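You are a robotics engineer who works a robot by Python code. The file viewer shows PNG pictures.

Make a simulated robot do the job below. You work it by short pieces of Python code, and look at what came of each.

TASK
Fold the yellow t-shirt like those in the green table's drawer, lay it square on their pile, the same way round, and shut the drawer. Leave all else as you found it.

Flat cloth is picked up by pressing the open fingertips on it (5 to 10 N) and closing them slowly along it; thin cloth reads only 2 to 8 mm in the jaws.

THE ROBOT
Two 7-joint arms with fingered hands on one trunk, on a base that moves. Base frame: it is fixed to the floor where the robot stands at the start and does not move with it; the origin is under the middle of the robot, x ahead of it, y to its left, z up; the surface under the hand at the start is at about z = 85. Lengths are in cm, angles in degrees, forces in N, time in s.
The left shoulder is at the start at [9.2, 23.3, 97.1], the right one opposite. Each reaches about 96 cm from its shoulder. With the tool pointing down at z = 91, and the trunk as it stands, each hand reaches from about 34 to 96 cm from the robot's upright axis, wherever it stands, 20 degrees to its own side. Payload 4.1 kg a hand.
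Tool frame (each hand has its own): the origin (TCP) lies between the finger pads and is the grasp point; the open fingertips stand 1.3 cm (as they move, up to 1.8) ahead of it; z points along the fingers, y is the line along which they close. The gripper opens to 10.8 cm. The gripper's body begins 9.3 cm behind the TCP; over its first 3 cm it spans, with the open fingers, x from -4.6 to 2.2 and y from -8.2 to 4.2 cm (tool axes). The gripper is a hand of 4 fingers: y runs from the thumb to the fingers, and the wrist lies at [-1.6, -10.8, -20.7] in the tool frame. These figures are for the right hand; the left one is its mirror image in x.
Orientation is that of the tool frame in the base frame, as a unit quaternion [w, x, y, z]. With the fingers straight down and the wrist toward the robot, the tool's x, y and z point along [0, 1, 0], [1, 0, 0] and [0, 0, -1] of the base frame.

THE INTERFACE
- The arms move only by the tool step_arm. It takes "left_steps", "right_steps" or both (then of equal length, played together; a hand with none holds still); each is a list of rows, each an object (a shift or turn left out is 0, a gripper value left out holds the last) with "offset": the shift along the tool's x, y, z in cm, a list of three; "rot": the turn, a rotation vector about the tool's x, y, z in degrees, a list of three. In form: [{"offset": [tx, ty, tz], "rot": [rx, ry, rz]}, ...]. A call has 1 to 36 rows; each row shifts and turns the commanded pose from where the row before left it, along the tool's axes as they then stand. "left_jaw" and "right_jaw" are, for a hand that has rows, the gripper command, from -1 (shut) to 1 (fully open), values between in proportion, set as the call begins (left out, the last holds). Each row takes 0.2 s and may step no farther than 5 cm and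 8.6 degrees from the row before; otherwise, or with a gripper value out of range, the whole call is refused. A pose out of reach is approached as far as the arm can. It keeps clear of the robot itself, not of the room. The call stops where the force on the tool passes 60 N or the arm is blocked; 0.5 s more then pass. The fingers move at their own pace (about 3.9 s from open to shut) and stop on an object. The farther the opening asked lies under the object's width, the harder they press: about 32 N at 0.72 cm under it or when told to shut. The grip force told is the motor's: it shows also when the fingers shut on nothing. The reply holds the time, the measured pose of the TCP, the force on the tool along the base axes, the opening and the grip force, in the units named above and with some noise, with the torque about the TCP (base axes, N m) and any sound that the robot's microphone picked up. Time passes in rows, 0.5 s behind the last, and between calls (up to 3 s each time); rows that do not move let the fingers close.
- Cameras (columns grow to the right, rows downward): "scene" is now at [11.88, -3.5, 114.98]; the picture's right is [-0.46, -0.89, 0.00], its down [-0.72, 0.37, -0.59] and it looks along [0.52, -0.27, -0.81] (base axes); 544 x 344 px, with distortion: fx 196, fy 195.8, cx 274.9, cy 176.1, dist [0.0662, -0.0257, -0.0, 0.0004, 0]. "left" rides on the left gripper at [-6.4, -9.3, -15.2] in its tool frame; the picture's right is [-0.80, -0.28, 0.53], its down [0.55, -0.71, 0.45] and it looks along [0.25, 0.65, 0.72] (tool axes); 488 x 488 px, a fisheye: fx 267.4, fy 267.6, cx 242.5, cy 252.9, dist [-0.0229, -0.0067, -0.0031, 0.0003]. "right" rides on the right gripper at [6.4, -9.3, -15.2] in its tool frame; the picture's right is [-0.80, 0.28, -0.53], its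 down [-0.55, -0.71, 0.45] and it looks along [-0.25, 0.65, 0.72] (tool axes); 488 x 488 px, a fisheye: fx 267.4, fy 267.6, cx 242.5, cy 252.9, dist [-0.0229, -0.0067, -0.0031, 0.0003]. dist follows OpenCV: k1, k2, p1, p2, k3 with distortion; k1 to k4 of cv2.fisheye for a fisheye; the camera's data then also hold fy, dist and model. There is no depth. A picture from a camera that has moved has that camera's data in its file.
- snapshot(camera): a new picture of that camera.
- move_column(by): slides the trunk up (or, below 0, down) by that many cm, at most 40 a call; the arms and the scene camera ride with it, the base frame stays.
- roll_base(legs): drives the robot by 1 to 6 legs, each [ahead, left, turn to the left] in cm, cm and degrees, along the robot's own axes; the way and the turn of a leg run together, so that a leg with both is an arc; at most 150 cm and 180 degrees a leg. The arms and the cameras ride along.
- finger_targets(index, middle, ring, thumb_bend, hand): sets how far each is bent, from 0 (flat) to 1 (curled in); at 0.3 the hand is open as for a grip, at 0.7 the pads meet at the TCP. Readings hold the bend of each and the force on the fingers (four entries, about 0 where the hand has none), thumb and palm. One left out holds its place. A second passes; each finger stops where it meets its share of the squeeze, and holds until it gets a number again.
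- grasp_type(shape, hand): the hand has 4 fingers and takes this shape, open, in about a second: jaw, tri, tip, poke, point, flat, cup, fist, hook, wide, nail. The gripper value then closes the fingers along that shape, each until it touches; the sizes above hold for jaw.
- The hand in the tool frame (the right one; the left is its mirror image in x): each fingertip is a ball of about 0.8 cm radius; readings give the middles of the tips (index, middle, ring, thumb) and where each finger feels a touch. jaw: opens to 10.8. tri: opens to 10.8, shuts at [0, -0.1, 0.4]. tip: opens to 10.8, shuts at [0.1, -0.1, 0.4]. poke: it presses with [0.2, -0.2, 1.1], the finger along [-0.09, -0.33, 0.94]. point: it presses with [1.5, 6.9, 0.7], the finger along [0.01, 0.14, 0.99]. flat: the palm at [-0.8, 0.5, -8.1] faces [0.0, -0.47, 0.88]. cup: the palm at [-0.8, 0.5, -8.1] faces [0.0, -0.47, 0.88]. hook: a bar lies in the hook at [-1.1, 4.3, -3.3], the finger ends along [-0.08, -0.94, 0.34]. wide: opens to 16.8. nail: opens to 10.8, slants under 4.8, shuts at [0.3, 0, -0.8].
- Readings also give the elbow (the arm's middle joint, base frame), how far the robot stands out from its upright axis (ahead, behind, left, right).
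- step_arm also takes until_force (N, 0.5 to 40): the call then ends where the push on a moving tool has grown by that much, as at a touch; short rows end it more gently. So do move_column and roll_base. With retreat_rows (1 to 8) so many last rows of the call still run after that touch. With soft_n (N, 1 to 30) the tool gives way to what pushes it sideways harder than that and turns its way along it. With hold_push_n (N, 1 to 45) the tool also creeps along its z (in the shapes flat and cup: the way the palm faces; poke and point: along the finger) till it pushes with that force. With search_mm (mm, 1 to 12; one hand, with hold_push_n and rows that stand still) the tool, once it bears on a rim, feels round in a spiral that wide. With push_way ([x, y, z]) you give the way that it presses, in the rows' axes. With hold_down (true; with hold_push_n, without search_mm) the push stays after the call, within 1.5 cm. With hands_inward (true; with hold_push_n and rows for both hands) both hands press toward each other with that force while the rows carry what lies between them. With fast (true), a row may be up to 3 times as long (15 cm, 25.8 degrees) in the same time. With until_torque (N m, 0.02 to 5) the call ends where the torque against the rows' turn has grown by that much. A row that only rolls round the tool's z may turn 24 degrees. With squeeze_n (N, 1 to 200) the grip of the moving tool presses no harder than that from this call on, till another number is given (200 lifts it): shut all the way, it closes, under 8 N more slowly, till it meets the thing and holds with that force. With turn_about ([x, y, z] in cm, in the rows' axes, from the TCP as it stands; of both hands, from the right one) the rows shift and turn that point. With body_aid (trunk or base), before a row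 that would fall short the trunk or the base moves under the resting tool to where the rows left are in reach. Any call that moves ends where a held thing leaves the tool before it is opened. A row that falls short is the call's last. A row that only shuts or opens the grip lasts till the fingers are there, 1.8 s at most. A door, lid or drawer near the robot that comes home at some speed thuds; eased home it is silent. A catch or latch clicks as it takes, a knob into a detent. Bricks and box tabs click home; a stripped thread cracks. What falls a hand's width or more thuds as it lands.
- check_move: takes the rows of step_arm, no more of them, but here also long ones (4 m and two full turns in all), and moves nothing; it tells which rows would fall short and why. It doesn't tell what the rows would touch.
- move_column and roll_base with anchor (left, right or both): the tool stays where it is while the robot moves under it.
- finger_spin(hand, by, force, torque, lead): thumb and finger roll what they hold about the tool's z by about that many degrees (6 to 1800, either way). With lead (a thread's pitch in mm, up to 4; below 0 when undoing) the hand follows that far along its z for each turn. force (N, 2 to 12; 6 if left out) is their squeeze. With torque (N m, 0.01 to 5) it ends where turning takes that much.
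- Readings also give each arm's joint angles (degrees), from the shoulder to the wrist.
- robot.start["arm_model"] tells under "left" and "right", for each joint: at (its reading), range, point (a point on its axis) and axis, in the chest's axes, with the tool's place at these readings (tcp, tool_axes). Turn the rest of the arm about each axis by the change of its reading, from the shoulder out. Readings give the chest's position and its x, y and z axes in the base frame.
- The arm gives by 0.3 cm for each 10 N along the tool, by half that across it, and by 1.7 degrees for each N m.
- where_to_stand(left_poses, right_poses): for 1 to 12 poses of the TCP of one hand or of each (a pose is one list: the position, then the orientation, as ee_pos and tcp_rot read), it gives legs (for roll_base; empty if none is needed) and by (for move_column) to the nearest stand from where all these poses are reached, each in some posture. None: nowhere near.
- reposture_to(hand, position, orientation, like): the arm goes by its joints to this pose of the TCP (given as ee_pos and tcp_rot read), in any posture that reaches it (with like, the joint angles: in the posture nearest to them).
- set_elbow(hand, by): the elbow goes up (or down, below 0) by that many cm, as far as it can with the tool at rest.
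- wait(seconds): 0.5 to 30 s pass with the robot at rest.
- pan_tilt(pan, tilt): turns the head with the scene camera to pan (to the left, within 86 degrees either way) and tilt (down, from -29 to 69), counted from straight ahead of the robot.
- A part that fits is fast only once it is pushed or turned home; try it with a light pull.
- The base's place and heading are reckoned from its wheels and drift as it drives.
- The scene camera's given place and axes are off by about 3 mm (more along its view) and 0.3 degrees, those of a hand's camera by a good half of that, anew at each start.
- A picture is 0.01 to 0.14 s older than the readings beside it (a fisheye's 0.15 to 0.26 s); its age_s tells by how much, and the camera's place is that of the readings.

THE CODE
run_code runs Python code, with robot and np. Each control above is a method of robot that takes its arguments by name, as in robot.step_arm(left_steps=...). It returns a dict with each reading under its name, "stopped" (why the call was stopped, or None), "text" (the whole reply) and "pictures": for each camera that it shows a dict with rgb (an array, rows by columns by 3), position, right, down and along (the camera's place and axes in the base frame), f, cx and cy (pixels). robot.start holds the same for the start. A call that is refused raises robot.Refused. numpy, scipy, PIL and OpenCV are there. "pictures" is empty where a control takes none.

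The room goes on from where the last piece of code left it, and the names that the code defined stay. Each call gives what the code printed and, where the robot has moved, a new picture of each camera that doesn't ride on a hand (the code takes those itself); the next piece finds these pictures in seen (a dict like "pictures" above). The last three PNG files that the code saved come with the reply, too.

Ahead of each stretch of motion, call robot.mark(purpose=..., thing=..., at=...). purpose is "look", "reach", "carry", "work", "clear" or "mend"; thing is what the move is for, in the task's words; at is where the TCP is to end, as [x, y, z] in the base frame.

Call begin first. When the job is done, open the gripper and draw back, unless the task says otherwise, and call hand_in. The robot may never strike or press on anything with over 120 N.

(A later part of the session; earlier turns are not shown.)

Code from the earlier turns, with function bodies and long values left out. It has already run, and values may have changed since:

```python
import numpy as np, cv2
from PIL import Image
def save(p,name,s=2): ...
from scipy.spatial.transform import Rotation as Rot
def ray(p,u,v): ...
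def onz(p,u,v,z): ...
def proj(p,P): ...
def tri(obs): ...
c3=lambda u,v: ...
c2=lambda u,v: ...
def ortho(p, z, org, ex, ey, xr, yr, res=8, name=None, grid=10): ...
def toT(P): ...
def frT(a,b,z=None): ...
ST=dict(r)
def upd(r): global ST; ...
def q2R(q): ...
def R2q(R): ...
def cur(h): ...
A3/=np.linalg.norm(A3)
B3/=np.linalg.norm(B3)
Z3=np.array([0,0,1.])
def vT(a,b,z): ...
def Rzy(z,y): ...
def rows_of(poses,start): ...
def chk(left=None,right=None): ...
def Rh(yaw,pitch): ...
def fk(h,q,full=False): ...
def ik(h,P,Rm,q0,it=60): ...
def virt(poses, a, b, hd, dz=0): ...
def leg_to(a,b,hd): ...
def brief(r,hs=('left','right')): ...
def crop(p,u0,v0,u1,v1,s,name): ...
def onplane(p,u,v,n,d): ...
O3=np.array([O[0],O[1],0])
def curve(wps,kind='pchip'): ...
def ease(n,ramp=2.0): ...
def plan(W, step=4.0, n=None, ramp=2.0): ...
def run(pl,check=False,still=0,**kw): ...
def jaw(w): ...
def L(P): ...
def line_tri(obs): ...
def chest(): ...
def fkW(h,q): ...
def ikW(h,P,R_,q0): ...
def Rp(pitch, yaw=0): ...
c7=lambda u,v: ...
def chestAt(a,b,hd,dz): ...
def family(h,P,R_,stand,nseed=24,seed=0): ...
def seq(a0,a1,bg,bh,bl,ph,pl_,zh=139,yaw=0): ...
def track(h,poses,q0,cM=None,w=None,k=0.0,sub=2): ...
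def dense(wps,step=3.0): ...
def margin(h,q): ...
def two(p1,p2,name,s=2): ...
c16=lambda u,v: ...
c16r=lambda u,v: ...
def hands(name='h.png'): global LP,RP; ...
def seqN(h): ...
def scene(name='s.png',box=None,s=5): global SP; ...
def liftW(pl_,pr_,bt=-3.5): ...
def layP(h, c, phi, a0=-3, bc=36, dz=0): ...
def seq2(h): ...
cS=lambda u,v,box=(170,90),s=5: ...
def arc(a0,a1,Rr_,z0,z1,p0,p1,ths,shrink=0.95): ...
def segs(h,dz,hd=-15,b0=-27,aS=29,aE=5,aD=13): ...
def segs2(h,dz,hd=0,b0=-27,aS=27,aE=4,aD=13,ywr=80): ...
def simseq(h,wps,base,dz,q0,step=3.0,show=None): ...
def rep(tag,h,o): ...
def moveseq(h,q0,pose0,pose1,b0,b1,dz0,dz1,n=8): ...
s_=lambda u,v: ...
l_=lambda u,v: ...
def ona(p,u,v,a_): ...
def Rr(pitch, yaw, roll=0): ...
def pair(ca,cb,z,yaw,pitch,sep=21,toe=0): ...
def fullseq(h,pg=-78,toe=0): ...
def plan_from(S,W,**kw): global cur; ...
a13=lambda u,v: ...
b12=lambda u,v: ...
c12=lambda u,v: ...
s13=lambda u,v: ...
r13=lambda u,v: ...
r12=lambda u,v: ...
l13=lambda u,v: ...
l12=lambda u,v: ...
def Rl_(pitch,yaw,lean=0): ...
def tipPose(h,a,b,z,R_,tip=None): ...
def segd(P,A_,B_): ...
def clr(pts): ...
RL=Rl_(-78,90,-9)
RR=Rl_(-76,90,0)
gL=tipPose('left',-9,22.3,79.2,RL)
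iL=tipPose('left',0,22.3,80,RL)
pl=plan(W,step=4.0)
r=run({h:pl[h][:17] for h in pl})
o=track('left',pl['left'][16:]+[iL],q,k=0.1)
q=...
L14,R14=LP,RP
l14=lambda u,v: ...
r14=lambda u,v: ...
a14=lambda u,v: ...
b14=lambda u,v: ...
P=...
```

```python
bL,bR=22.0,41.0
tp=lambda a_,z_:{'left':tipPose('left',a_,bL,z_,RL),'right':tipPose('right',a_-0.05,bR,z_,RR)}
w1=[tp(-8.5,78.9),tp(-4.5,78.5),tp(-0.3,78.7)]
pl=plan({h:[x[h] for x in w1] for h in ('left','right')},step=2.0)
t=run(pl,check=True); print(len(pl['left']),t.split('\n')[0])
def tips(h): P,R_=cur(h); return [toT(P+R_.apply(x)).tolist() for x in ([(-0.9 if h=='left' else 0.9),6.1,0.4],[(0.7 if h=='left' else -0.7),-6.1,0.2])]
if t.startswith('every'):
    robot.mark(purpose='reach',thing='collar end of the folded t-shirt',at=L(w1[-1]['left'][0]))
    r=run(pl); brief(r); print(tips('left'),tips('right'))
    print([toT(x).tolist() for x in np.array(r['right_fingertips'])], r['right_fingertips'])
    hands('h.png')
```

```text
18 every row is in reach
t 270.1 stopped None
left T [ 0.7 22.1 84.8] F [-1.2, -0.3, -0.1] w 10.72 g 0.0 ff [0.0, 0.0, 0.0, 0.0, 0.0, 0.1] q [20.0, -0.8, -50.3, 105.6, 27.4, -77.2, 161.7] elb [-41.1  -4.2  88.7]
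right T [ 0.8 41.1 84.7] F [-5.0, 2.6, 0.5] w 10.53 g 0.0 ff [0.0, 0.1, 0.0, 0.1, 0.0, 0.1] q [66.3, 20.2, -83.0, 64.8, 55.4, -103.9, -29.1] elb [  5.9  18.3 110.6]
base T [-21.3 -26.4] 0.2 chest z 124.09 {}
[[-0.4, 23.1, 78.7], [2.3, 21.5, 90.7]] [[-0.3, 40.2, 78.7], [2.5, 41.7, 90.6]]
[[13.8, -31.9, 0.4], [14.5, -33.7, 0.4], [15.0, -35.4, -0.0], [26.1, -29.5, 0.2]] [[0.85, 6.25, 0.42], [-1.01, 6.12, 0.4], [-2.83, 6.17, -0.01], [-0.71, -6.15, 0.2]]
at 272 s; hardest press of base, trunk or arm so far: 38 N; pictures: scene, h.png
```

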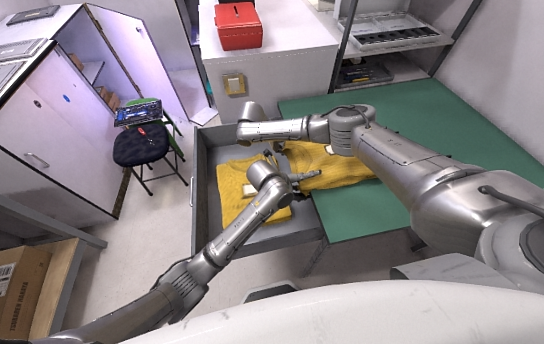

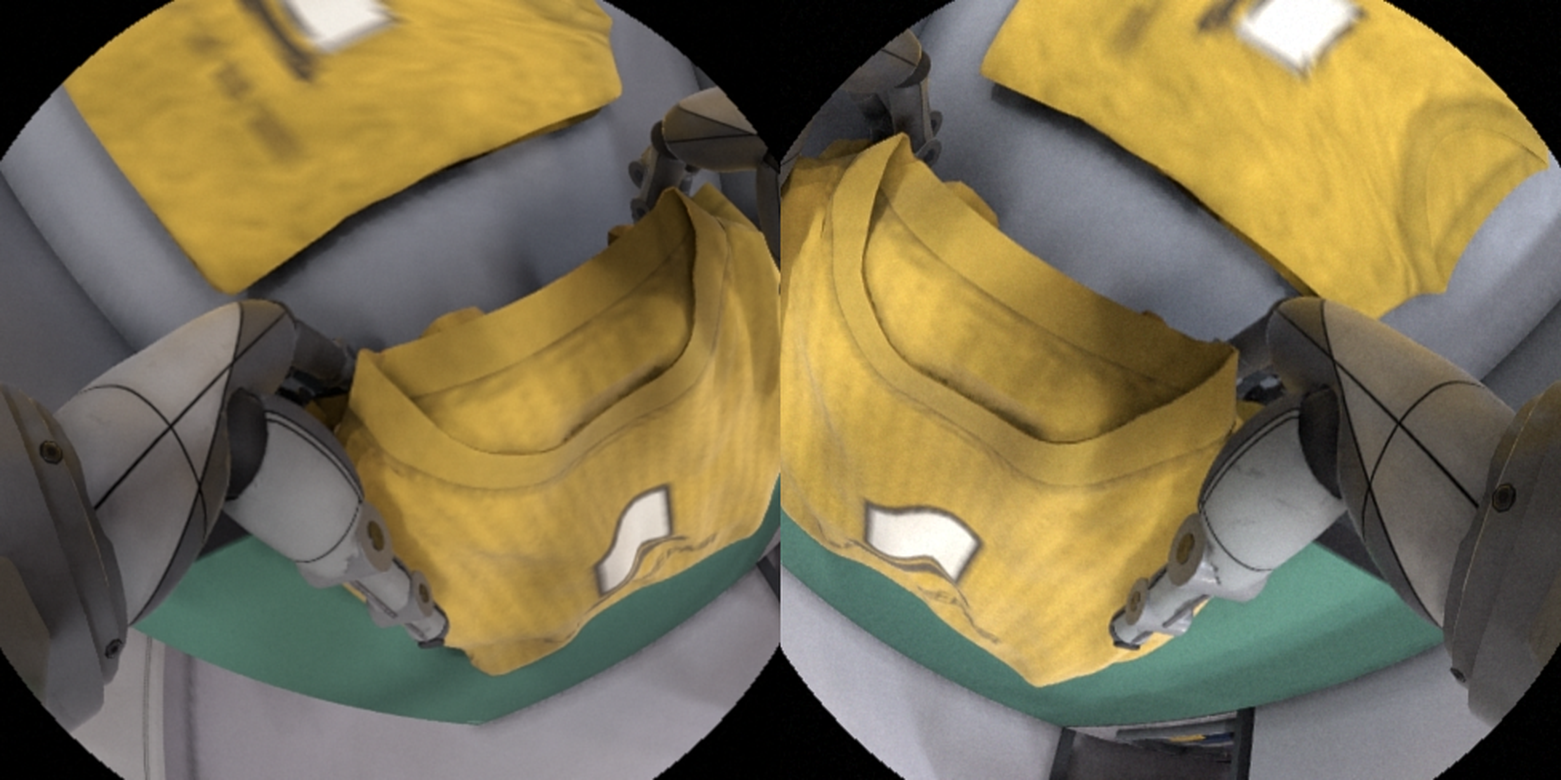

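```python
w2=[tp(0.0,80.0),tp(-0.6,81.0),tp(-1.7,81.15),tp(-2.35,82.1),tp(-2.35,83.6)]
pl=plan({h:[x[h] for x in w2] for h in ('left','right')},step=0.6)
t=run(pl,check=True); print(len(pl['left']),t.split('\n')[0])
if t.startswith('every'):
    robot.mark(purpose='reach',thing='collar end of the folded t-shirt',at=L(w2[-1]['left'][0]))
    r=run(pl,until_force=15); brief(r); print(tips('left'),tips('right'))
    hands('h.png')
```

```text
14 every row is in reach
t 275.8 stopped None
left T [-1.3 22.  89.6] F [0.3, 0.4, 0.8] w 10.72 g 0.1 ff [0.1, 0.0, 0.0, 0.0, 0.0, 0.1] q [21.5, 0.5, -47.7, 113.4, 29.7, -84.3, 164.5] elb [-41.9  -3.1  89.1]
right T [-1.4 41.  89.6] F [-4.7, 0.6, -0.7] w 10.46 g 0.0 ff [0.0, 0.0, 0.0, 0.0, 0.0, 0.1] q [73.6, 21.5, -87.2, 69.3, 65.2, -105.6, -25.2] elb [  5.3  20.1 115.4]
base T [-21.3 -26.4] 0.2 chest z 124.11 {}
[[-2.3, 23.0, 83.6], [0.2, 21.4, 95.5]] [[-2.5, 40.1, 83.6], [0.3, 41.7, 95.5]]
at 276 s; hardest press of base, trunk or arm so far: 38 N; pictures: scene, h.png
```

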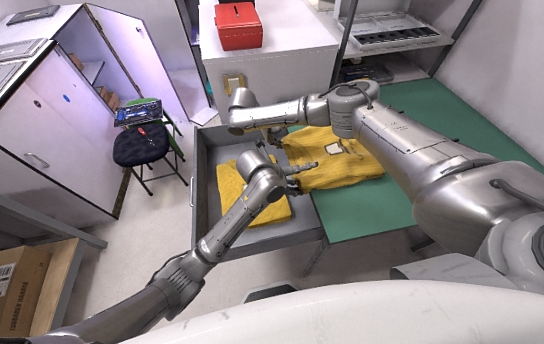

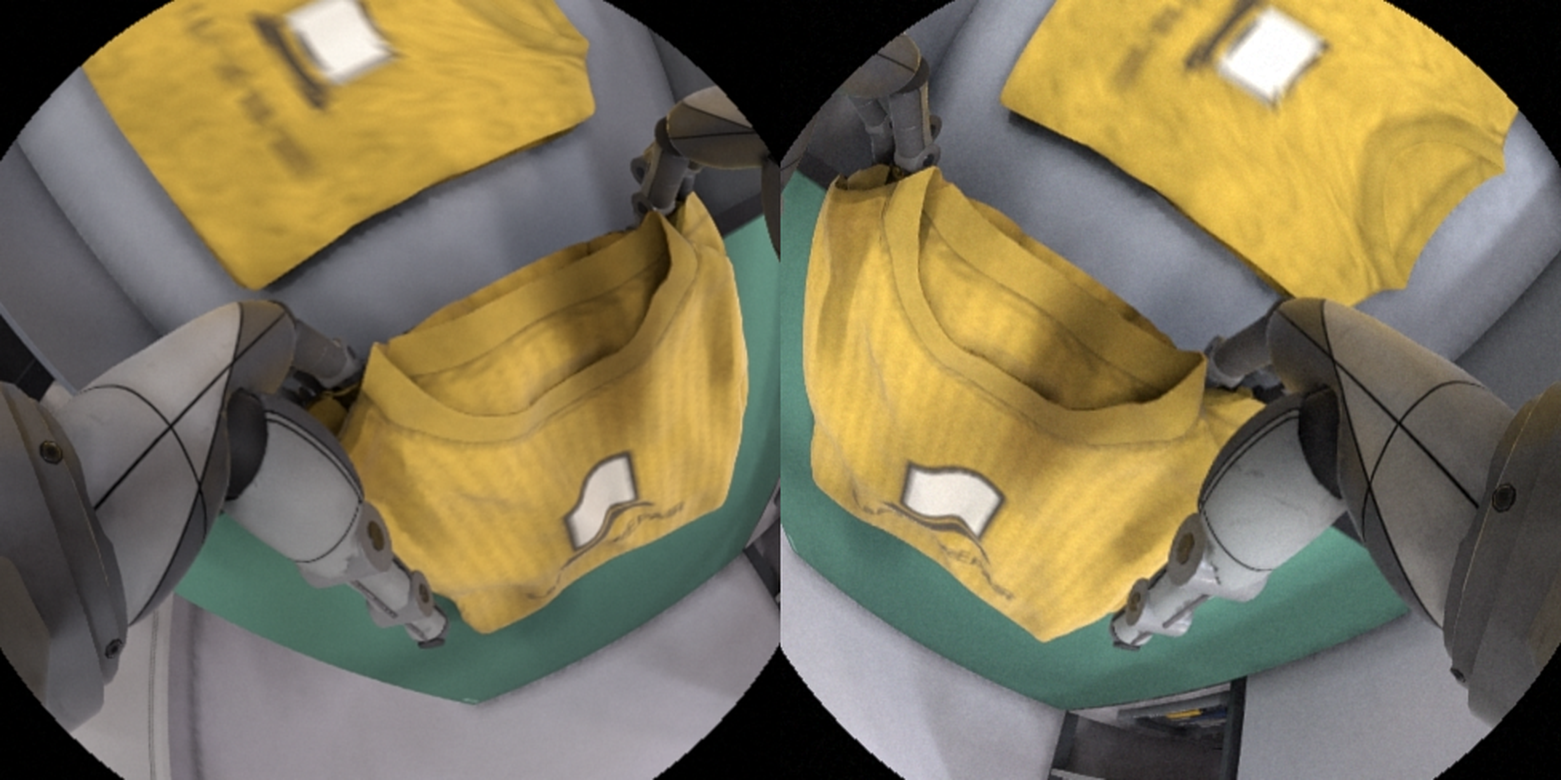

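```python
ts=[0,0.8,1.9,3.0,3.9]; aa=[-1.35,-1.95,-2.4,-2.3,-1.9]; zz=[89.6,89.2,88.5,87.6,86.8]
pl={'left':[],'right':[]}
for i in range(1,21):
    t_=min(i*0.2,3.9); a_=np.interp(t_,ts,aa); z_=np.interp(t_,ts,zz)
    pl['left'].append((frT(a_,bL,z_),RL)); pl['right'].append((frT(a_-0.05,bR,z_),RR))
robot.mark(purpose='reach',thing='collar end of the folded t-shirt',at=L(pl['left'][-1][0]))
r=run(pl,still=2,left_jaw=-1,right_jaw=-1); brief(r); print(r['left_fingertips'],r['right_fingertips'])
hands('h.png')
```

```text
t 280.7 stopped None
left T [-1.9 22.  86.7] F [0.4, -0.5, 3.8] w 0.0 g 31.8 ff [0.0, 0.0, 0.1, 0.0, 0.0, 0.0] q [19.6, 1.6, -48.1, 111.1, 29.6, -81.3, 161.6] elb [-42.8  -4.3  88.6]
right T [-1.9 41.  86.9] F [-4.3, 1.6, 1.9] w 0.0 g 32.4 ff [0.1, 0.0, 0.1, 0.0, 0.0, 0.0] q [71.9, 19.1, -88.5, 66.0, 63.4, -103.1, -25.6] elb [  4.1  19.6 113.7]
base T [-21.3 -26.4] 0.2 chest z 124.1 {}
[[-0.86, 0.17, 0.42], [0.76, 0.55, 0.55], [2.8, 0.0, 0.03], [-0.05, -1.26, 0.43]] [[0.89, 0.37, 0.53], [-0.84, 0.59, 0.52], [-2.77, -0.04, -0.02], [-0.02, -1.32, 0.4]]
at 281 s; hardest press of base, trunk or arm so far: 38 N; pictures: scene, h.png
```

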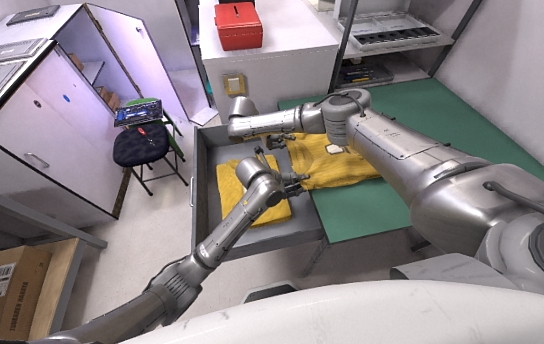

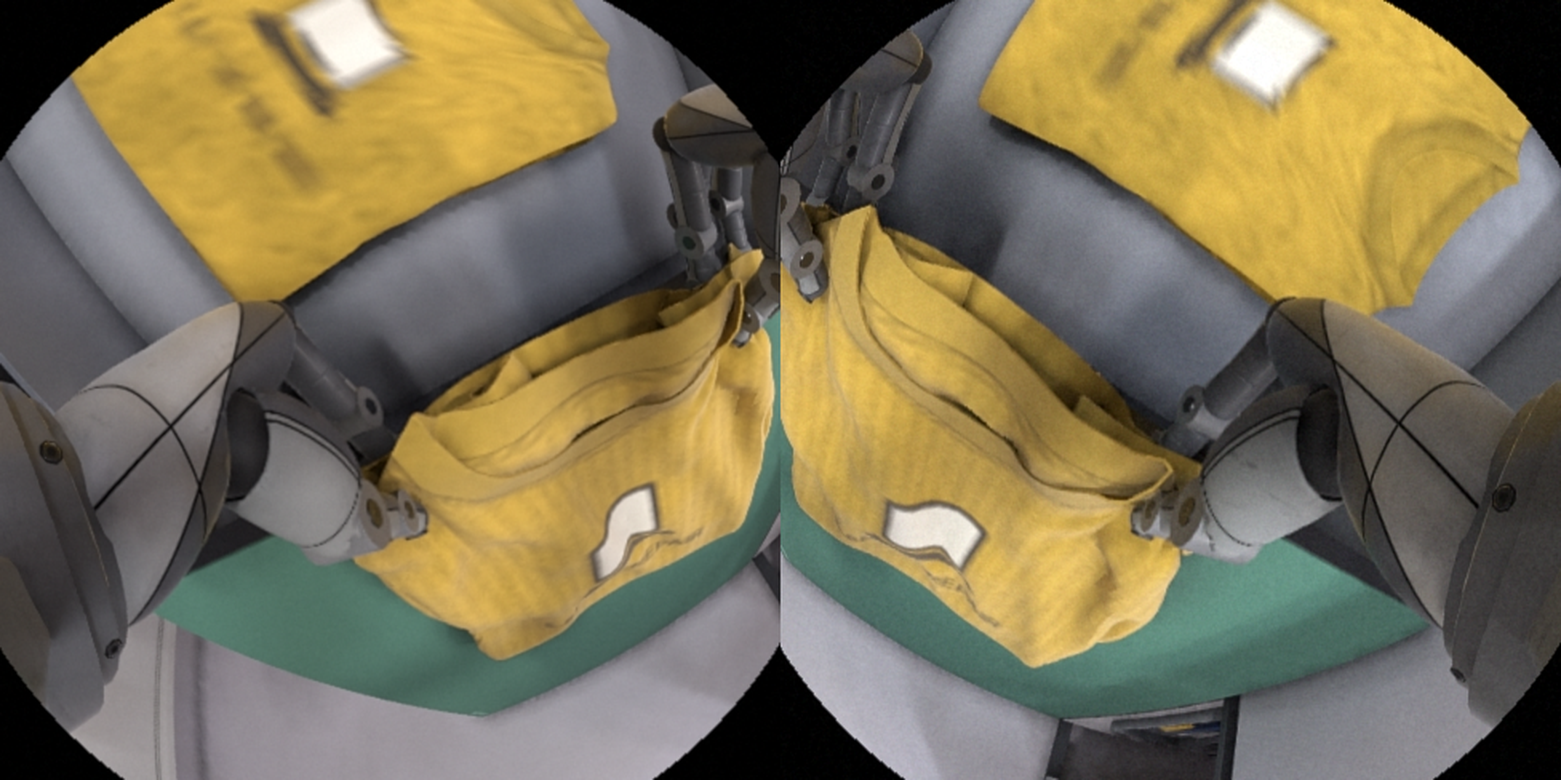

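```python
print('front panel top edge',[ (toT(X),e) for X,e in [tri([r12(930,62),r13(920,22)]),]], [toT(onz(*o,82)).tolist() for o in (r12(935,62),r12(1100,135),r12(1270,262),r13(1100,100))])
def pr(ca,cb,z,yaw,pl_,pr_,ll=-9,lr=0,sep=19.2,dyl=0,dyr=0):
    d=Rot.from_euler('z',yaw,degrees=True).apply(A3)*sep/2; c=frT(ca,cb,z)
    return {'left':(c-d,Rl_(pl_,yaw+dyl,ll)),'right':(c+d,Rl_(pr_,yaw+dyr,lr))}
def simcarry(c,verbose=False):
    res={}
    for h in ('left','right'):
        ps=dense([cur(h)]+[x[h] for x in c],3.0); o=track(h,ps,ST[h+'_joint angles'],k=0.1)
        res[h]=(round(max(x[1] for x in o),2),min(margin(h,x[0]) for x in o),round(min(clr(x[2]) for x in o),1),np.round(o[-1][0]).tolist())
        if verbose:
            for (P,_),(q,e,pts) in list(zip(ps,o))[::3]: print(h,toT(P),np.round(q),round(e,2),'elb',toT(pts[3]))
    return res
for nm,c in (('A',[pr(-3,31.5,100,90,-75,-60),pr(-6,32,116,85,-65,-45),pr(-15,30,116,45,-45,-35),pr(-21,20,109,5,-38,-35),pr(-21,15,101,1.5,-38,-38),pr(-21.3,30,86,1.5,-35,-35),pr(-21.9,45.8,74,1.5,-35,-35)]),
             ('B',[pr(-3,31.5,100,90,-75,-60,-20),pr(-6,32,116,85,-65,-45,-30),pr(-15,30,116,45,-45,-35,-30),pr(-21,20,109,5,-38,-35,-20),pr(-21,15,101,1.5,-38,-38,-15),pr(-21.3,30,86,1.5,-35,-35),pr(-21.9,45.8,74,1.5,-35,-35)]),
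             ('C',[pr(-3,31.5,100,90,-75,-60,-15,dyl=-10),pr(-6,32,116,85,-55,-45,-20,dyl=-35),pr(-15,30,116,45,-35,-35,-20,dyl=-30),pr(-21,20,109,5,-30,-35,-15,dyl=-20),pr(-21,15,101,1.5,-30,-38,-10,dyl=-15),pr(-21.3,30,86,1.5,-35,-35,dyl=-5),pr(-21.9,45.8,74,1.5,-35,-35)])):
    print(nm,simcarry(c,nm=='A'))
```

```text
front panel top edge [(array([-44.7,  -2.4,  72.3]), [0.27, 0.27])] [[-40.1, 6.9, 82.0], [-41.2, 27.9, 82.0], [-40.9, 47.2, 82.0], [-39.1, 28.5, 82.0]]
left [-1.9 22.  86.7] [ 19.   1. -47. 110.  29. -82. 160.] 0.0 elb [-42.2  -4.4  88.5]
left [-2.6 21.9 95.5] [ 24.  -4. -42. 119.  30. -98. 165.] 0.0 elb [-39.1  -1.5  90.1]
left [ -4.   22.  104.2] [  34.   -7.  -35.  124.   36. -114.  171.] 0.05 elb [-35.9   3.6  93.8]
left [ -6.1  22.3 112.8] [  51.   -3.  -29.  127.   53. -114.  171.] 4.45 elb [-37.   11.9 101.1]
left [-10.   22.6 116. ] [  61.   13.  -29.  127.   76. -114.  171.] 1.86 elb [-45.4  17.8 108.9]
left [-15.1  22.9 116. ] [  67.   28.  -33.  125.   89. -110.  170.] 0.0 elb [-53.3  19.1 115.2]
left [-20.2  23.1 116. ] [  74.   40.  -41.  124.   98. -104.  152.] 0.0 elb [-59.3  18.5 122.2]
left [-24.1  22.2 114.2] [ 77.  48. -48. 126. 101. -98. 134.] 0.0 elb [-63.4  16.7 125.6]
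left [-27.3  20.6 111.6] [ 77.  54. -54. 130. 100. -93. 117.] 0.0 elb [-66.3  14.8 126.9]
left [-30.6  19.1 108.8] [ 77.  59. -59. 133.  98. -89. 101.] 0.0 elb [-68.6  13.1 127.5]
left [-30.6  14.8 101.1] [ 71.  59. -68. 141.  86. -83. 103.] 0.0 elb [-69.4  12.4 123.9]
left [-30.7  20.9  94.9] [ 68.  55. -74. 129.  78. -78.  94.] 0.0 elb [-68.1  13.2 120.7]
left [-30.8  27.1  88.6] [ 65.  49. -77. 115.  73. -73.  86.] 0.0 elb [-65.7  14.2 117.4]
left [-31.   33.8  82.9] [ 64.  42. -78.  96.  73. -69.  75.] 0.0 elb [-61.9  15.6 114.3]
left [-31.3  40.9  77.6] [ 63.  31. -78.  71.  76. -65.  59.] 0.0 elb [-55.5  17.2 111.3]
right [-1.9 41.  86.9] [  72.   19.  -89.   65.   64. -102.  -26.] 0.0 elb [  3.7  19.8 113.7]
right [-2.7 41.1 95.7] [  78.   29.  -82.   80.   73. -103.  -24.] 0.0 elb [  8.9  20.8 120.4]
right [ -3.6  41.2 104.6] [  86.   36.  -77.   84.   84. -103.  -23.] 0.0 elb [ 11.5  20.7 126.8]
right [ -4.8  41.5 113.4] [  93.   39.  -73.   82.   95. -103.  -24.] 0.0 elb [ 12.2  20.  132.6]
right [ -6.   40.3 116. ] [  96.   42.  -73.   83.  100. -100.  -13.] 0.0 elb [ 13.1  19.2 135. ]
right [ -7.1  38.5 116. ] [ 97.  45. -74.  87. 103. -96.   3.] 0.0 elb [ 14.7  18.5 135.8]
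right [ -8.2  36.7 116. ] [ 97.  48. -75.  92. 104. -91.  20.] 0.0 elb [ 16.7  17.5 136.4]
right [ -9.4  30.7 113.3] [ 97.  53. -77. 108. 104. -87.  45.] 0.0 elb [ 19.7  16.  136.6]
right [-10.7  24.6 110.6] [ 96.  57. -79. 121. 102. -82.  70.] 0.0 elb [ 21.8  14.8 136.8]
right [-11.4  18.9 106.2] [ 94.  58. -82. 133.  97. -78.  89.] 0.0 elb [ 22.9  14.5 135.4]
right [-11.4  17.1  99.2] [ 87.  55. -87. 135.  87. -75.  95.] 0.0 elb [ 22.9  15.5 130.8]
right [-11.6  23.3  92.9] [ 81.  50. -90. 122.  81. -73.  88.] 0.0 elb [ 21.2  16.8 126.2]
right [-11.7  29.6  86.6] [ 76.  44. -91. 107.  77. -70.  79.] 0.0 elb [ 18.6  17.9 121.5]
right [-11.9  36.6  81.2] [ 72.  35. -89.  85.  78. -67.  66.] 0.0 elb [ 13.9  19.  117. ]
right [-12.2  43.7  75.8] [ 69.  20. -86.  53.  81. -65.  47.] 0.0 elb [  5.2  19.2 112.2]
A {'left': (np.float64(4.68), (1, 6), np.float64(10.4), [65.0, 18.0, -75.0, 42.0, 81.0, -63.0, 42.0]), 'right': (np.float64(0.02), (6, 4), np.float64(30.2), [70.0, 6.0, -83.0, 22.0, 86.0, -65.0, 29.0])}
B {'left': (np.float64(11.26), (1, 4), np.float64(10.4), [64.0, 18.0, -73.0, 42.0, 79.0, -64.0, 41.0]), 'right': (np.float64(0.02), (6, 4), np.float64(30.2), [70.0, 6.0, -83.0, 22.0, 86.0, -65.0, 29.0])}
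C {'left': (np.float64(0.5), (1, 4), np.float64(10.0), [64.0, 18.0, -74.0, 42.0, 80.0, -64.0, 42.0]), 'right': (np.float64(0.02), (6, 4), np.float64(30.2), [70.0, 6.0, -83.0, 22.0, 86.0, -65.0, 29.0])}
at 281 s; hardest press of base, trunk or arm so far: 38 N; pictures: none, as the robot has not moved
```

```python
import itertools
best=[]
for y1,y2,d1,d2,p1,p2,l1 in itertools.product((85,),(65,50),(-15,-30),(-15,-30),(-70,-55),(-55,-40),(-10,-25)):
    c=[pr(-3.5,31.5,94,90,-76,-68,-9,dyl=-3),pr(-5,32,104,y1,p1,-58,l1,dyl=d1),pr(-9,31,114.5,y2,p2,-48,l1,dyl=d2),pr(-16,24,115,25,-45,-45,-10,dyl=d2/2),pr(-21,15,113,1.5,-48,-48,-9)]
    ps=dense([cur('left')]+[x['left'] for x in c],4.0); o=track('left',ps,ST['left_joint angles'],k=0.1)
    best.append((min(margin('left',x[0]) for x in o),round(max(x[1] for x in o),1),y1,y2,d1,d2,p1,p2,l1,np.round(o[-1][0]).tolist()))
best.sort(key=lambda x:(-x[0][0],x[1]))
for b_ in best[:12]: print(b_)
```

```text
((8, 6), np.float64(0.0), 85, 50, -30, -30, -70, -55, -10, [73.0, 55.0, -45.0, 132.0, 113.0, -99.0, 102.0])
((8, 6), np.float64(0.0), 85, 50, -30, -30, -70, -40, -10, [75.0, 57.0, -48.0, 132.0, 114.0, -96.0, 101.0])
((6, 6), np.float64(0.0), 85, 65, -30, -30, -70, -55, -10, [73.0, 55.0, -45.0, 132.0, 113.0, -99.0, 102.0])
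((6, 6), np.float64(0.0), 85, 65, -30, -30, -70, -40, -10, [75.0, 57.0, -48.0, 132.0, 114.0, -97.0, 101.0])
((6, 6), np.float64(0.0), 85, 50, -30, -15, -70, -40, -10, [74.0, 56.0, -46.0, 132.0, 113.0, -98.0, 102.0])
((6, 6), np.float64(0.0), 85, 50, -30, -30, -70, -55, -25, [72.0, 54.0, -43.0, 132.0, 113.0, -101.0, 102.0])
((6, 6), np.float64(0.0), 85, 50, -30, -30, -70, -40, -25, [73.0, 55.0, -45.0, 132.0, 113.0, -99.0, 102.0])
((5, 6), np.float64(0.0), 85, 65, -30, -15, -70, -55, -10, [74.0, 56.0, -46.0, 132.0, 113.0, -98.0, 101.0])
((5, 6), np.float64(0.0), 85, 50, -30, -15, -70, -55, -10, [72.0, 54.0, -43.0, 132.0, 113.0, -101.0, 102.0])
((3, 6), np.float64(0.0), 85, 65, -30, -15, -70, -40, -10, [76.0, 57.0, -49.0, 132.0, 114.0, -96.0, 100.0])
((3, 6), np.float64(0.0), 85, 50, -15, -30, -70, -55, -10, [73.0, 56.0, -46.0, 132.0, 113.0, -99.0, 102.0])
((3, 6), np.float64(0.0), 85, 50, -15, -30, -70, -40, -10, [75.0, 57.0, -48.0, 132.0, 114.0, -96.0, 101.0])
at 281 s; hardest press of base, trunk or arm so far: 38 N; pictures: none, as the robot has not moved
```

```python
c=[pr(-3.5,31.5,94,90,-76,-70,-9,dyl=-8,dyr=-7),pr(-5,32,104,84,-68,-60,-11,dyl=-27,dyr=-20),pr(-9,31,114.5,56,-46,-48,-11,dyl=-27,dyr=-18),pr(-16,24,115,25,-45,-45,-10,dyl=-13,dyr=-8),pr(-21,15,113,1.5,-46,-46,-9)]
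print(simcarry(c))
pl=plan({h:[x[h] for x in c] for h in ('left','right')},step=3.3); print(len(pl['left']))
t=run(pl,check=True); print(t.split('\n')[0])
if t.startswith('every'):
    p1=plan({h:[c[0][h]] for h in ('left','right')},step=1.8)
    robot.mark(purpose='carry',thing='folded yellow t-shirt',at=L(c[-1]['left'][0]))
    r=run(p1); brief(r); hands('h.png'); scene(box=(230,110,400,230),s=7)
```

```text
{'left': (np.float64(0.0), (9, 6), np.float64(9.7), [78.0, 58.0, -51.0, 133.0, 113.0, -94.0, 101.0]), 'right': (np.float64(0.0), (6, 6), np.float64(30.2), [99.0, 60.0, -75.0, 130.0, 117.0, -84.0, 88.0])}
25
every row is in reach
t 282.4 stopped None
left T [-3.5 21.9 94.1] F [-0.6, -0.8, 1.5] w 0.0 g 32.1 ff [0.0, 0.0, 0.0, 0.1, 0.1, 0.1] q [27.7, 3.4, -43.0, 118.1, 41.2, -92.9, 161.7] elb [-43.5   1.   91. ]
right T [-3.5 41.1 94. ] F [-3.7, -0.1, -0.7] w 0.0 g 32.2 ff [0.1, 0.0, 0.0, 0.1, 0.1, 0.0] q [80.6, 23.5, -87.9, 70.5, 77.2, -103.6, -19.6] elb [  5.1  21.1 120.3]
base T [-21.3 -26.4] 0.2 chest z 124.09 {}
at 285 s; hardest press of base, trunk or arm so far: 38 N; pictures: scene, h.png, s.png
```

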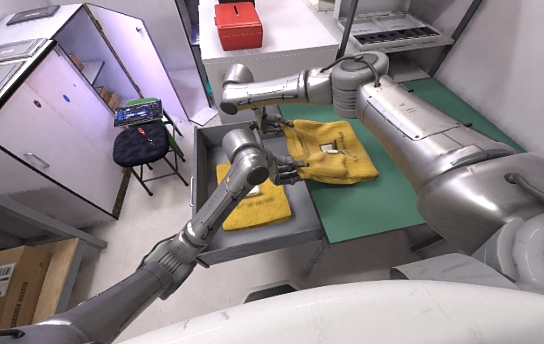

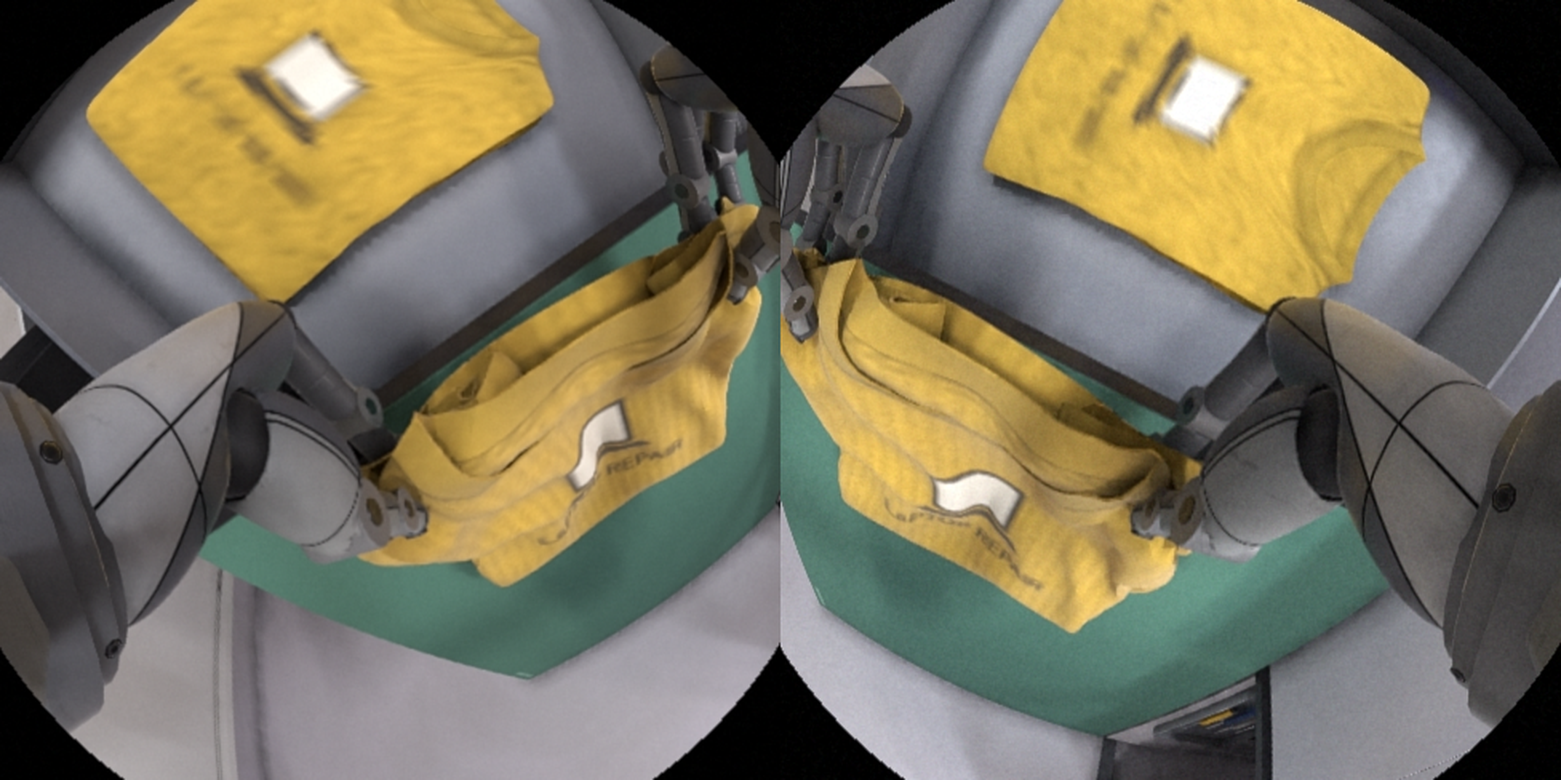

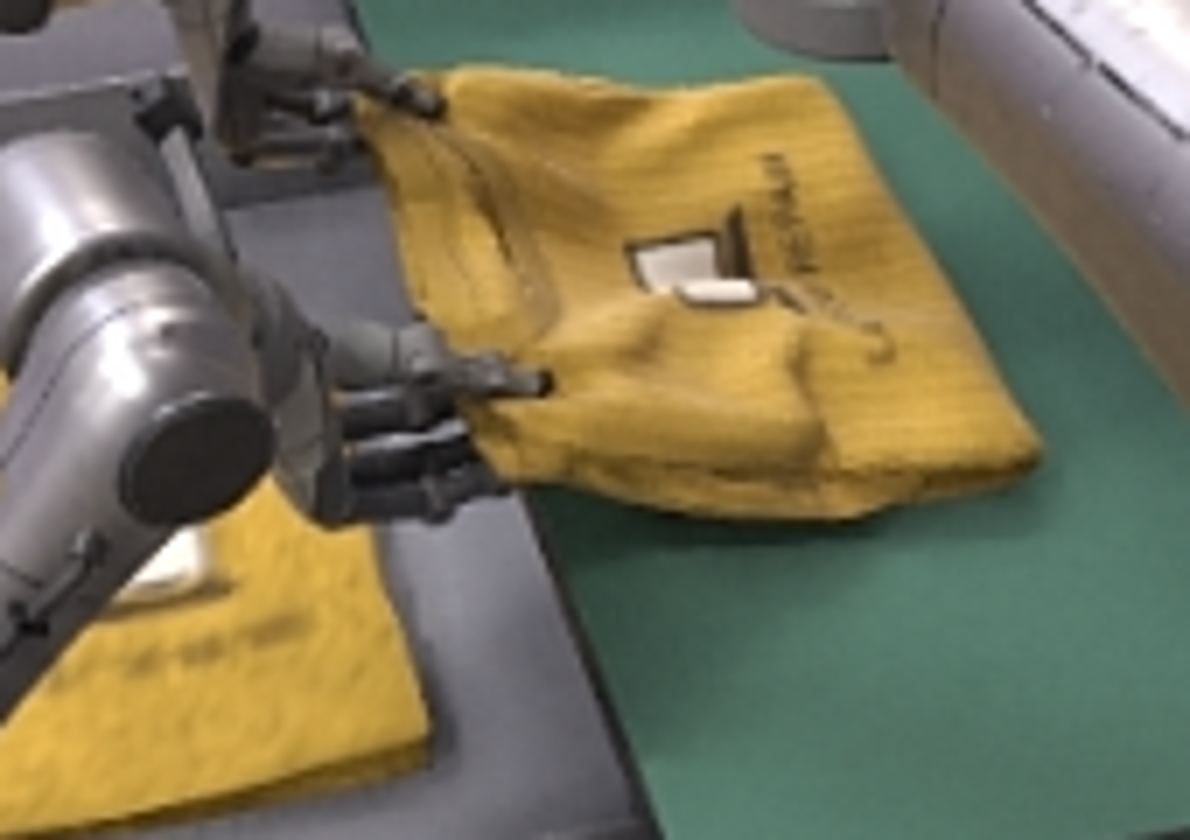

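```python
c=[pr(-5,32,104,84,-68,-60,-11,dyl=-27,dyr=-20,sep=19.7),pr(-9,31,114.5,58,-46,-48,-11,dyl=-27,dyr=-18,sep=20),pr(-16,24.5,115.5,25,-45,-45,-10,dyl=-13,dyr=-8,sep=20),pr(-21,15.5,114,1.5,-46,-46,-9,sep=20)]
pl=plan({h:[x[h] for x in c] for h in ('left','right')},step=2.3,ramp=4.0); print(len(pl['left']))
t=run(pl,check=True); print(t.split('\n')[0])
if t.startswith('every') and len(pl['left'])<=36:
    robot.mark(purpose='carry',thing='folded yellow t-shirt',at=L(c[-1]['left'][0]))
    r=run(pl); brief(r); hands('h.png'); scene(box=(150,100,350,290),s=5)
```

```text
31
every row is in reach
t 294.2 stopped None
left T [-30.9  15.2 114. ] F [2.4, -0.5, -0.8] w 0.0 g 32.0 ff [0.0, 0.0, 0.1, 0.0, 0.0, 0.1] q [75.0, 56.9, -45.0, 132.6, 113.1, -98.5, 101.8] elb [-68.1  13.3 126.8]
right T [-11.   15.8 114. ] F [1.0, 0.9, -0.1] w 0.0 g 32.3 ff [0.0, 0.0, 0.0, 0.1, 0.0, 0.0] q [102.3, 60.7, -77.9, 129.2, 119.2, -83.0, 86.1] elb [ 23.   12.3 140.5]
base T [-21.3 -26.4] 0.2 chest z 124.1 {}
at 295 s; hardest press of base, trunk or arm so far: 38 N; pictures: scene, h.png, s.png
```

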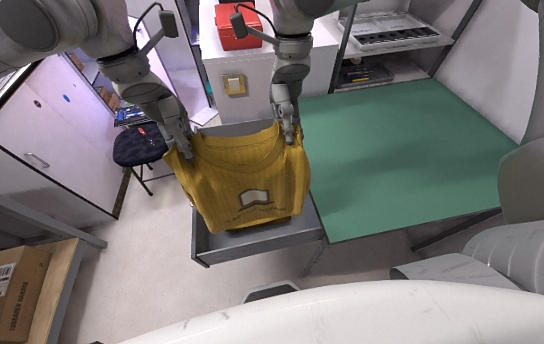

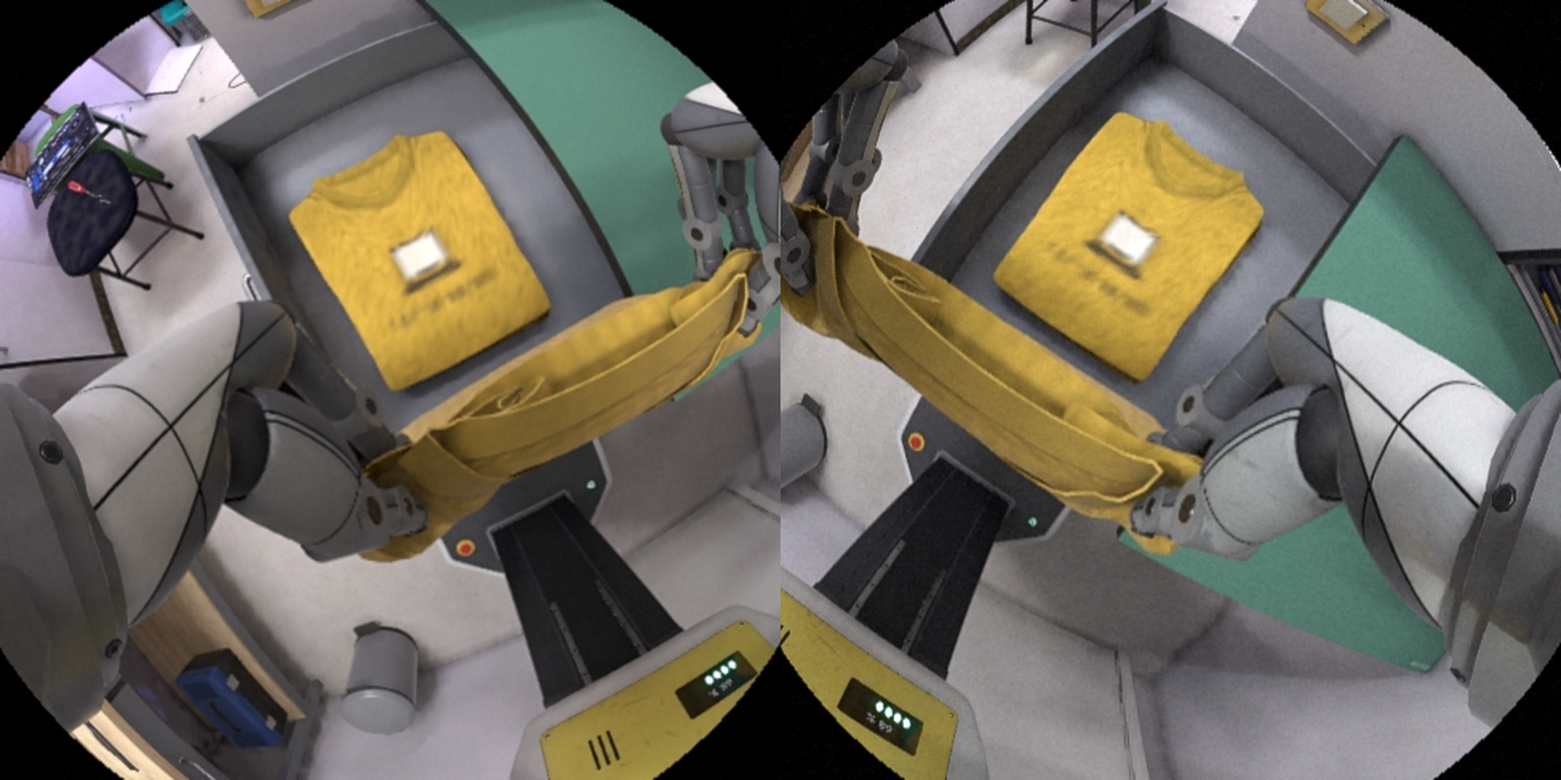

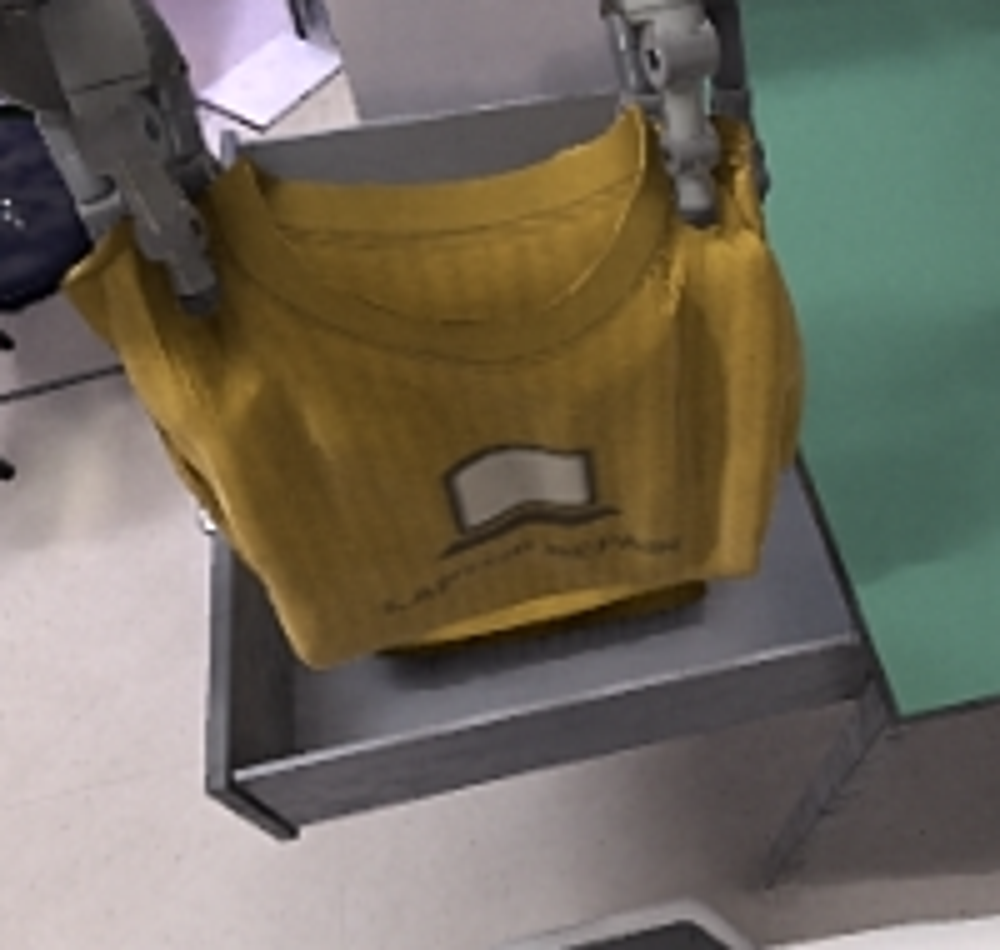

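```python
L15,R15,S15=LP,RP,SP
s15=lambda u,v:(S15,*cS(u,v,(150,100),5)); l15=lambda u,v:(L15,*c16(u,v)); r15=lambda u,v:(R15,*c16r(u,v))
for z_ in (82,83.5,85,86.5):
    print(z_,toT(onz(*s15(312,668),z_)),toT(onz(*s15(540,598),z_)),toT(onz(*s15(758,573),z_)))
P={'near-left':[l15(391,391),r15(993,279)],'near-right':[l15(551,309),r15(1138,381)],'far-left':[l15(289,213),r15(1117,111)],'far-right':[l15(443,130),r15(1264,212)],'tip L':[l15(314,180),r15(1164,120)],'tip R':[l15(396,134),r15(1243,172)],
   'drawer far-left top':[l15(200,138),r15(1163,8)]}
for k,v in P.items():
    X,e=tri(v); print(k,toT(X),e)
a=ortho(L15,70.4,O3,A3,B3,(-42,2),(8,60),res=14,grid=5); b=ortho(R15,70.4,O3,A3,B3,(-42,2),(8,60),res=14,grid=5)
Image.fromarray(np.hstack([a,b])).save('o.png')
print(toT(L15['position']),toT(R15['position']),toT(S15['position']))
```

```text
82 [-34.8  11.1  82. ] [-19.9  12.7  82. ] [-5.2 11.5 82. ]
83.5 [-34.4  10.5  83.5] [-19.9  12.1  83.5] [-5.6 10.9 83.5]
85 [-34.    9.9  85. ] [-19.9  11.4  85. ] [-5.9 10.3 85. ]
86.5 [-33.7   9.3  86.5] [-19.9  10.8  86.5] [-6.3  9.7 86.5]
near-left [-34.3  16.3  68.6] [0.09, 0.09]
near-right [-8.3 16.8 73.1] [0.03, 0.03]
far-left [-34.7  46.   74.7] [0.07, 0.07]
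far-right [-8.7 48.1 72.6] [0.02, 0.02]
tip L [-29.5  51.2  70.2] [0.09, 0.09]
tip R [-14.8  51.9  70.7] [0.16, 0.16]
drawer far-left top [-39.8  61.   83.3] [0.03, 0.03]
[-27.1  20.2 131.8] [-17.6  20.1 131.3] [-19.5 -13.4 144. ]
at 295 s; hardest press of base, trunk or arm so far: 38 N; pictures: o.png
```

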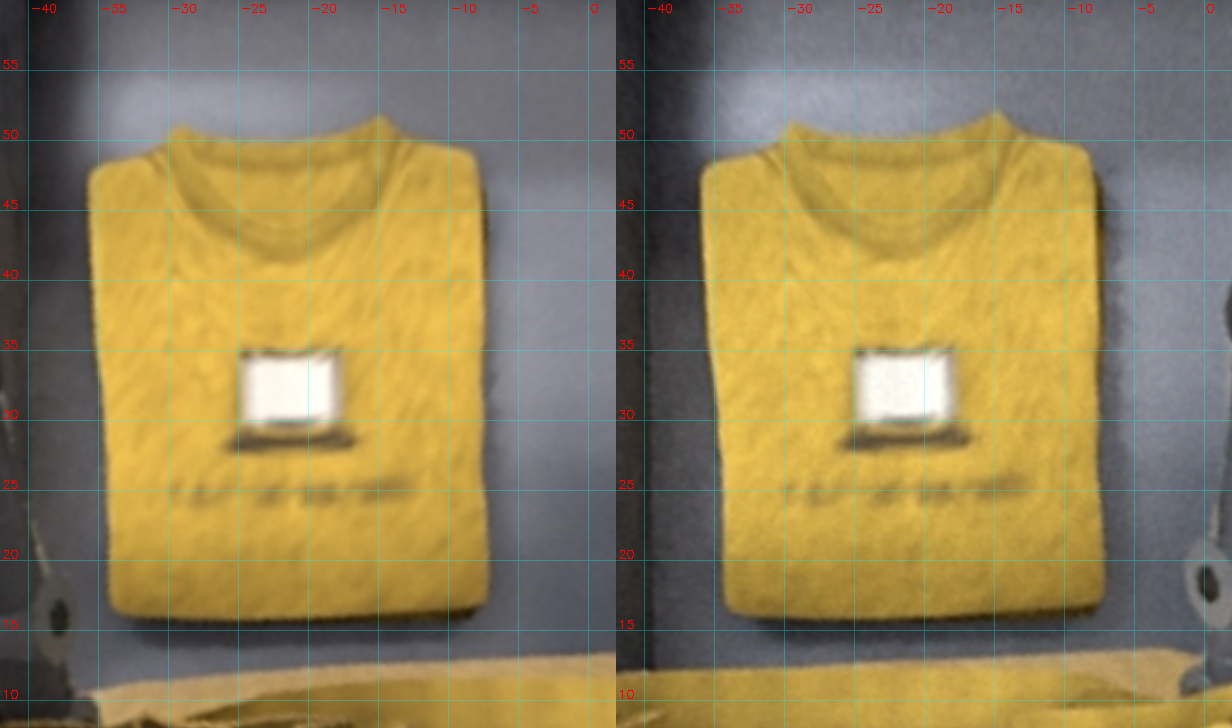

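```python
c=[pr(-21.6,18.3,99.6,2,-44,-44,-8,sep=20),pr(-21.7,23.5,95,2,-42,-42,-8,sep=20),pr(-21.9,33,86.3,2,-40,-40,-7,sep=20),pr(-22.2,40.5,79.3,2,-39,-39,-6,sep=20),pr(-22.3,44.0,76.2,2,-38,-38,-6,sep=20)]
for h in ('left','right'):
    P0,R0=cur(h); ps=dense([(P0-12*Z3,R0)]+[x[h] for x in c]+[pr(-22.3,47,74,2,-38,-38,-6,sep=20)[h]],3.0); c0,M0=chest()
    o=track(h,ps,ST[h+'_joint angles'],cM=(c0-12*Z3,M0),k=0.1)
    print(h,round(max(x[1] for x in o),2),min(margin(h,x[0]) for x in o),round(min(clr(x[2]) for x in o),1),np.round(o[-1][0]),toT(o[-1][2][3]),toT(o[-1][2][5]))
robot.mark(purpose='carry',thing='folded yellow t-shirt',at=L(c[-1]['left'][0]))
r=upd(robot.move_column(by=-12)); brief(r)
pl=plan({h:[x[h] for x in c] for h in ('left','right')},step=1.6,ramp=3.0); print(len(pl['left']))
t=run(pl,check=True); print(t.split('\n')[0])
hands('h.png'); scene(box=(150,100,350,290),s=5)
```

```text
left 0.0 (11, 4) 17.1 [ 73.  25. -74.  53.  86. -76.  46.] [-50.2  20.  104.3] [-36.2  50.6  96.7]
right 0.0 (15, 4) 27.9 [ 78.  18. -83.  43.  91. -75.  38.] [  2.   21.  105.8] [-10.8  51.6  97. ]
t 297.0 stopped None
left T [-30.9  15.1 102.1] F [0.7, 1.1, -1.1] w 0.0 g 31.5 ff [0.0, 0.0, 0.0, 0.1, 0.0, 0.0] q [75.2, 56.9, -44.8, 132.6, 113.3, -98.6, 102.0] elb [-68.   13.4 114.8]
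right T [-11.1  15.7 102.1] F [-1.0, 0.1, -2.2] w 0.0 g 32.0 ff [0.0, 0.0, 0.1, 0.0, 0.0, 0.0] q [103.0, 60.7, -78.5, 129.0, 119.6, -82.8, 85.8] elb [ 22.9  12.3 128.7]
base T [-21.3 -26.4] 0.2 chest z 111.98 {}
27
every row is in reach
at 299 s; hardest press of base, trunk or arm so far: 38 N; pictures: scene, h.png, s.png
```

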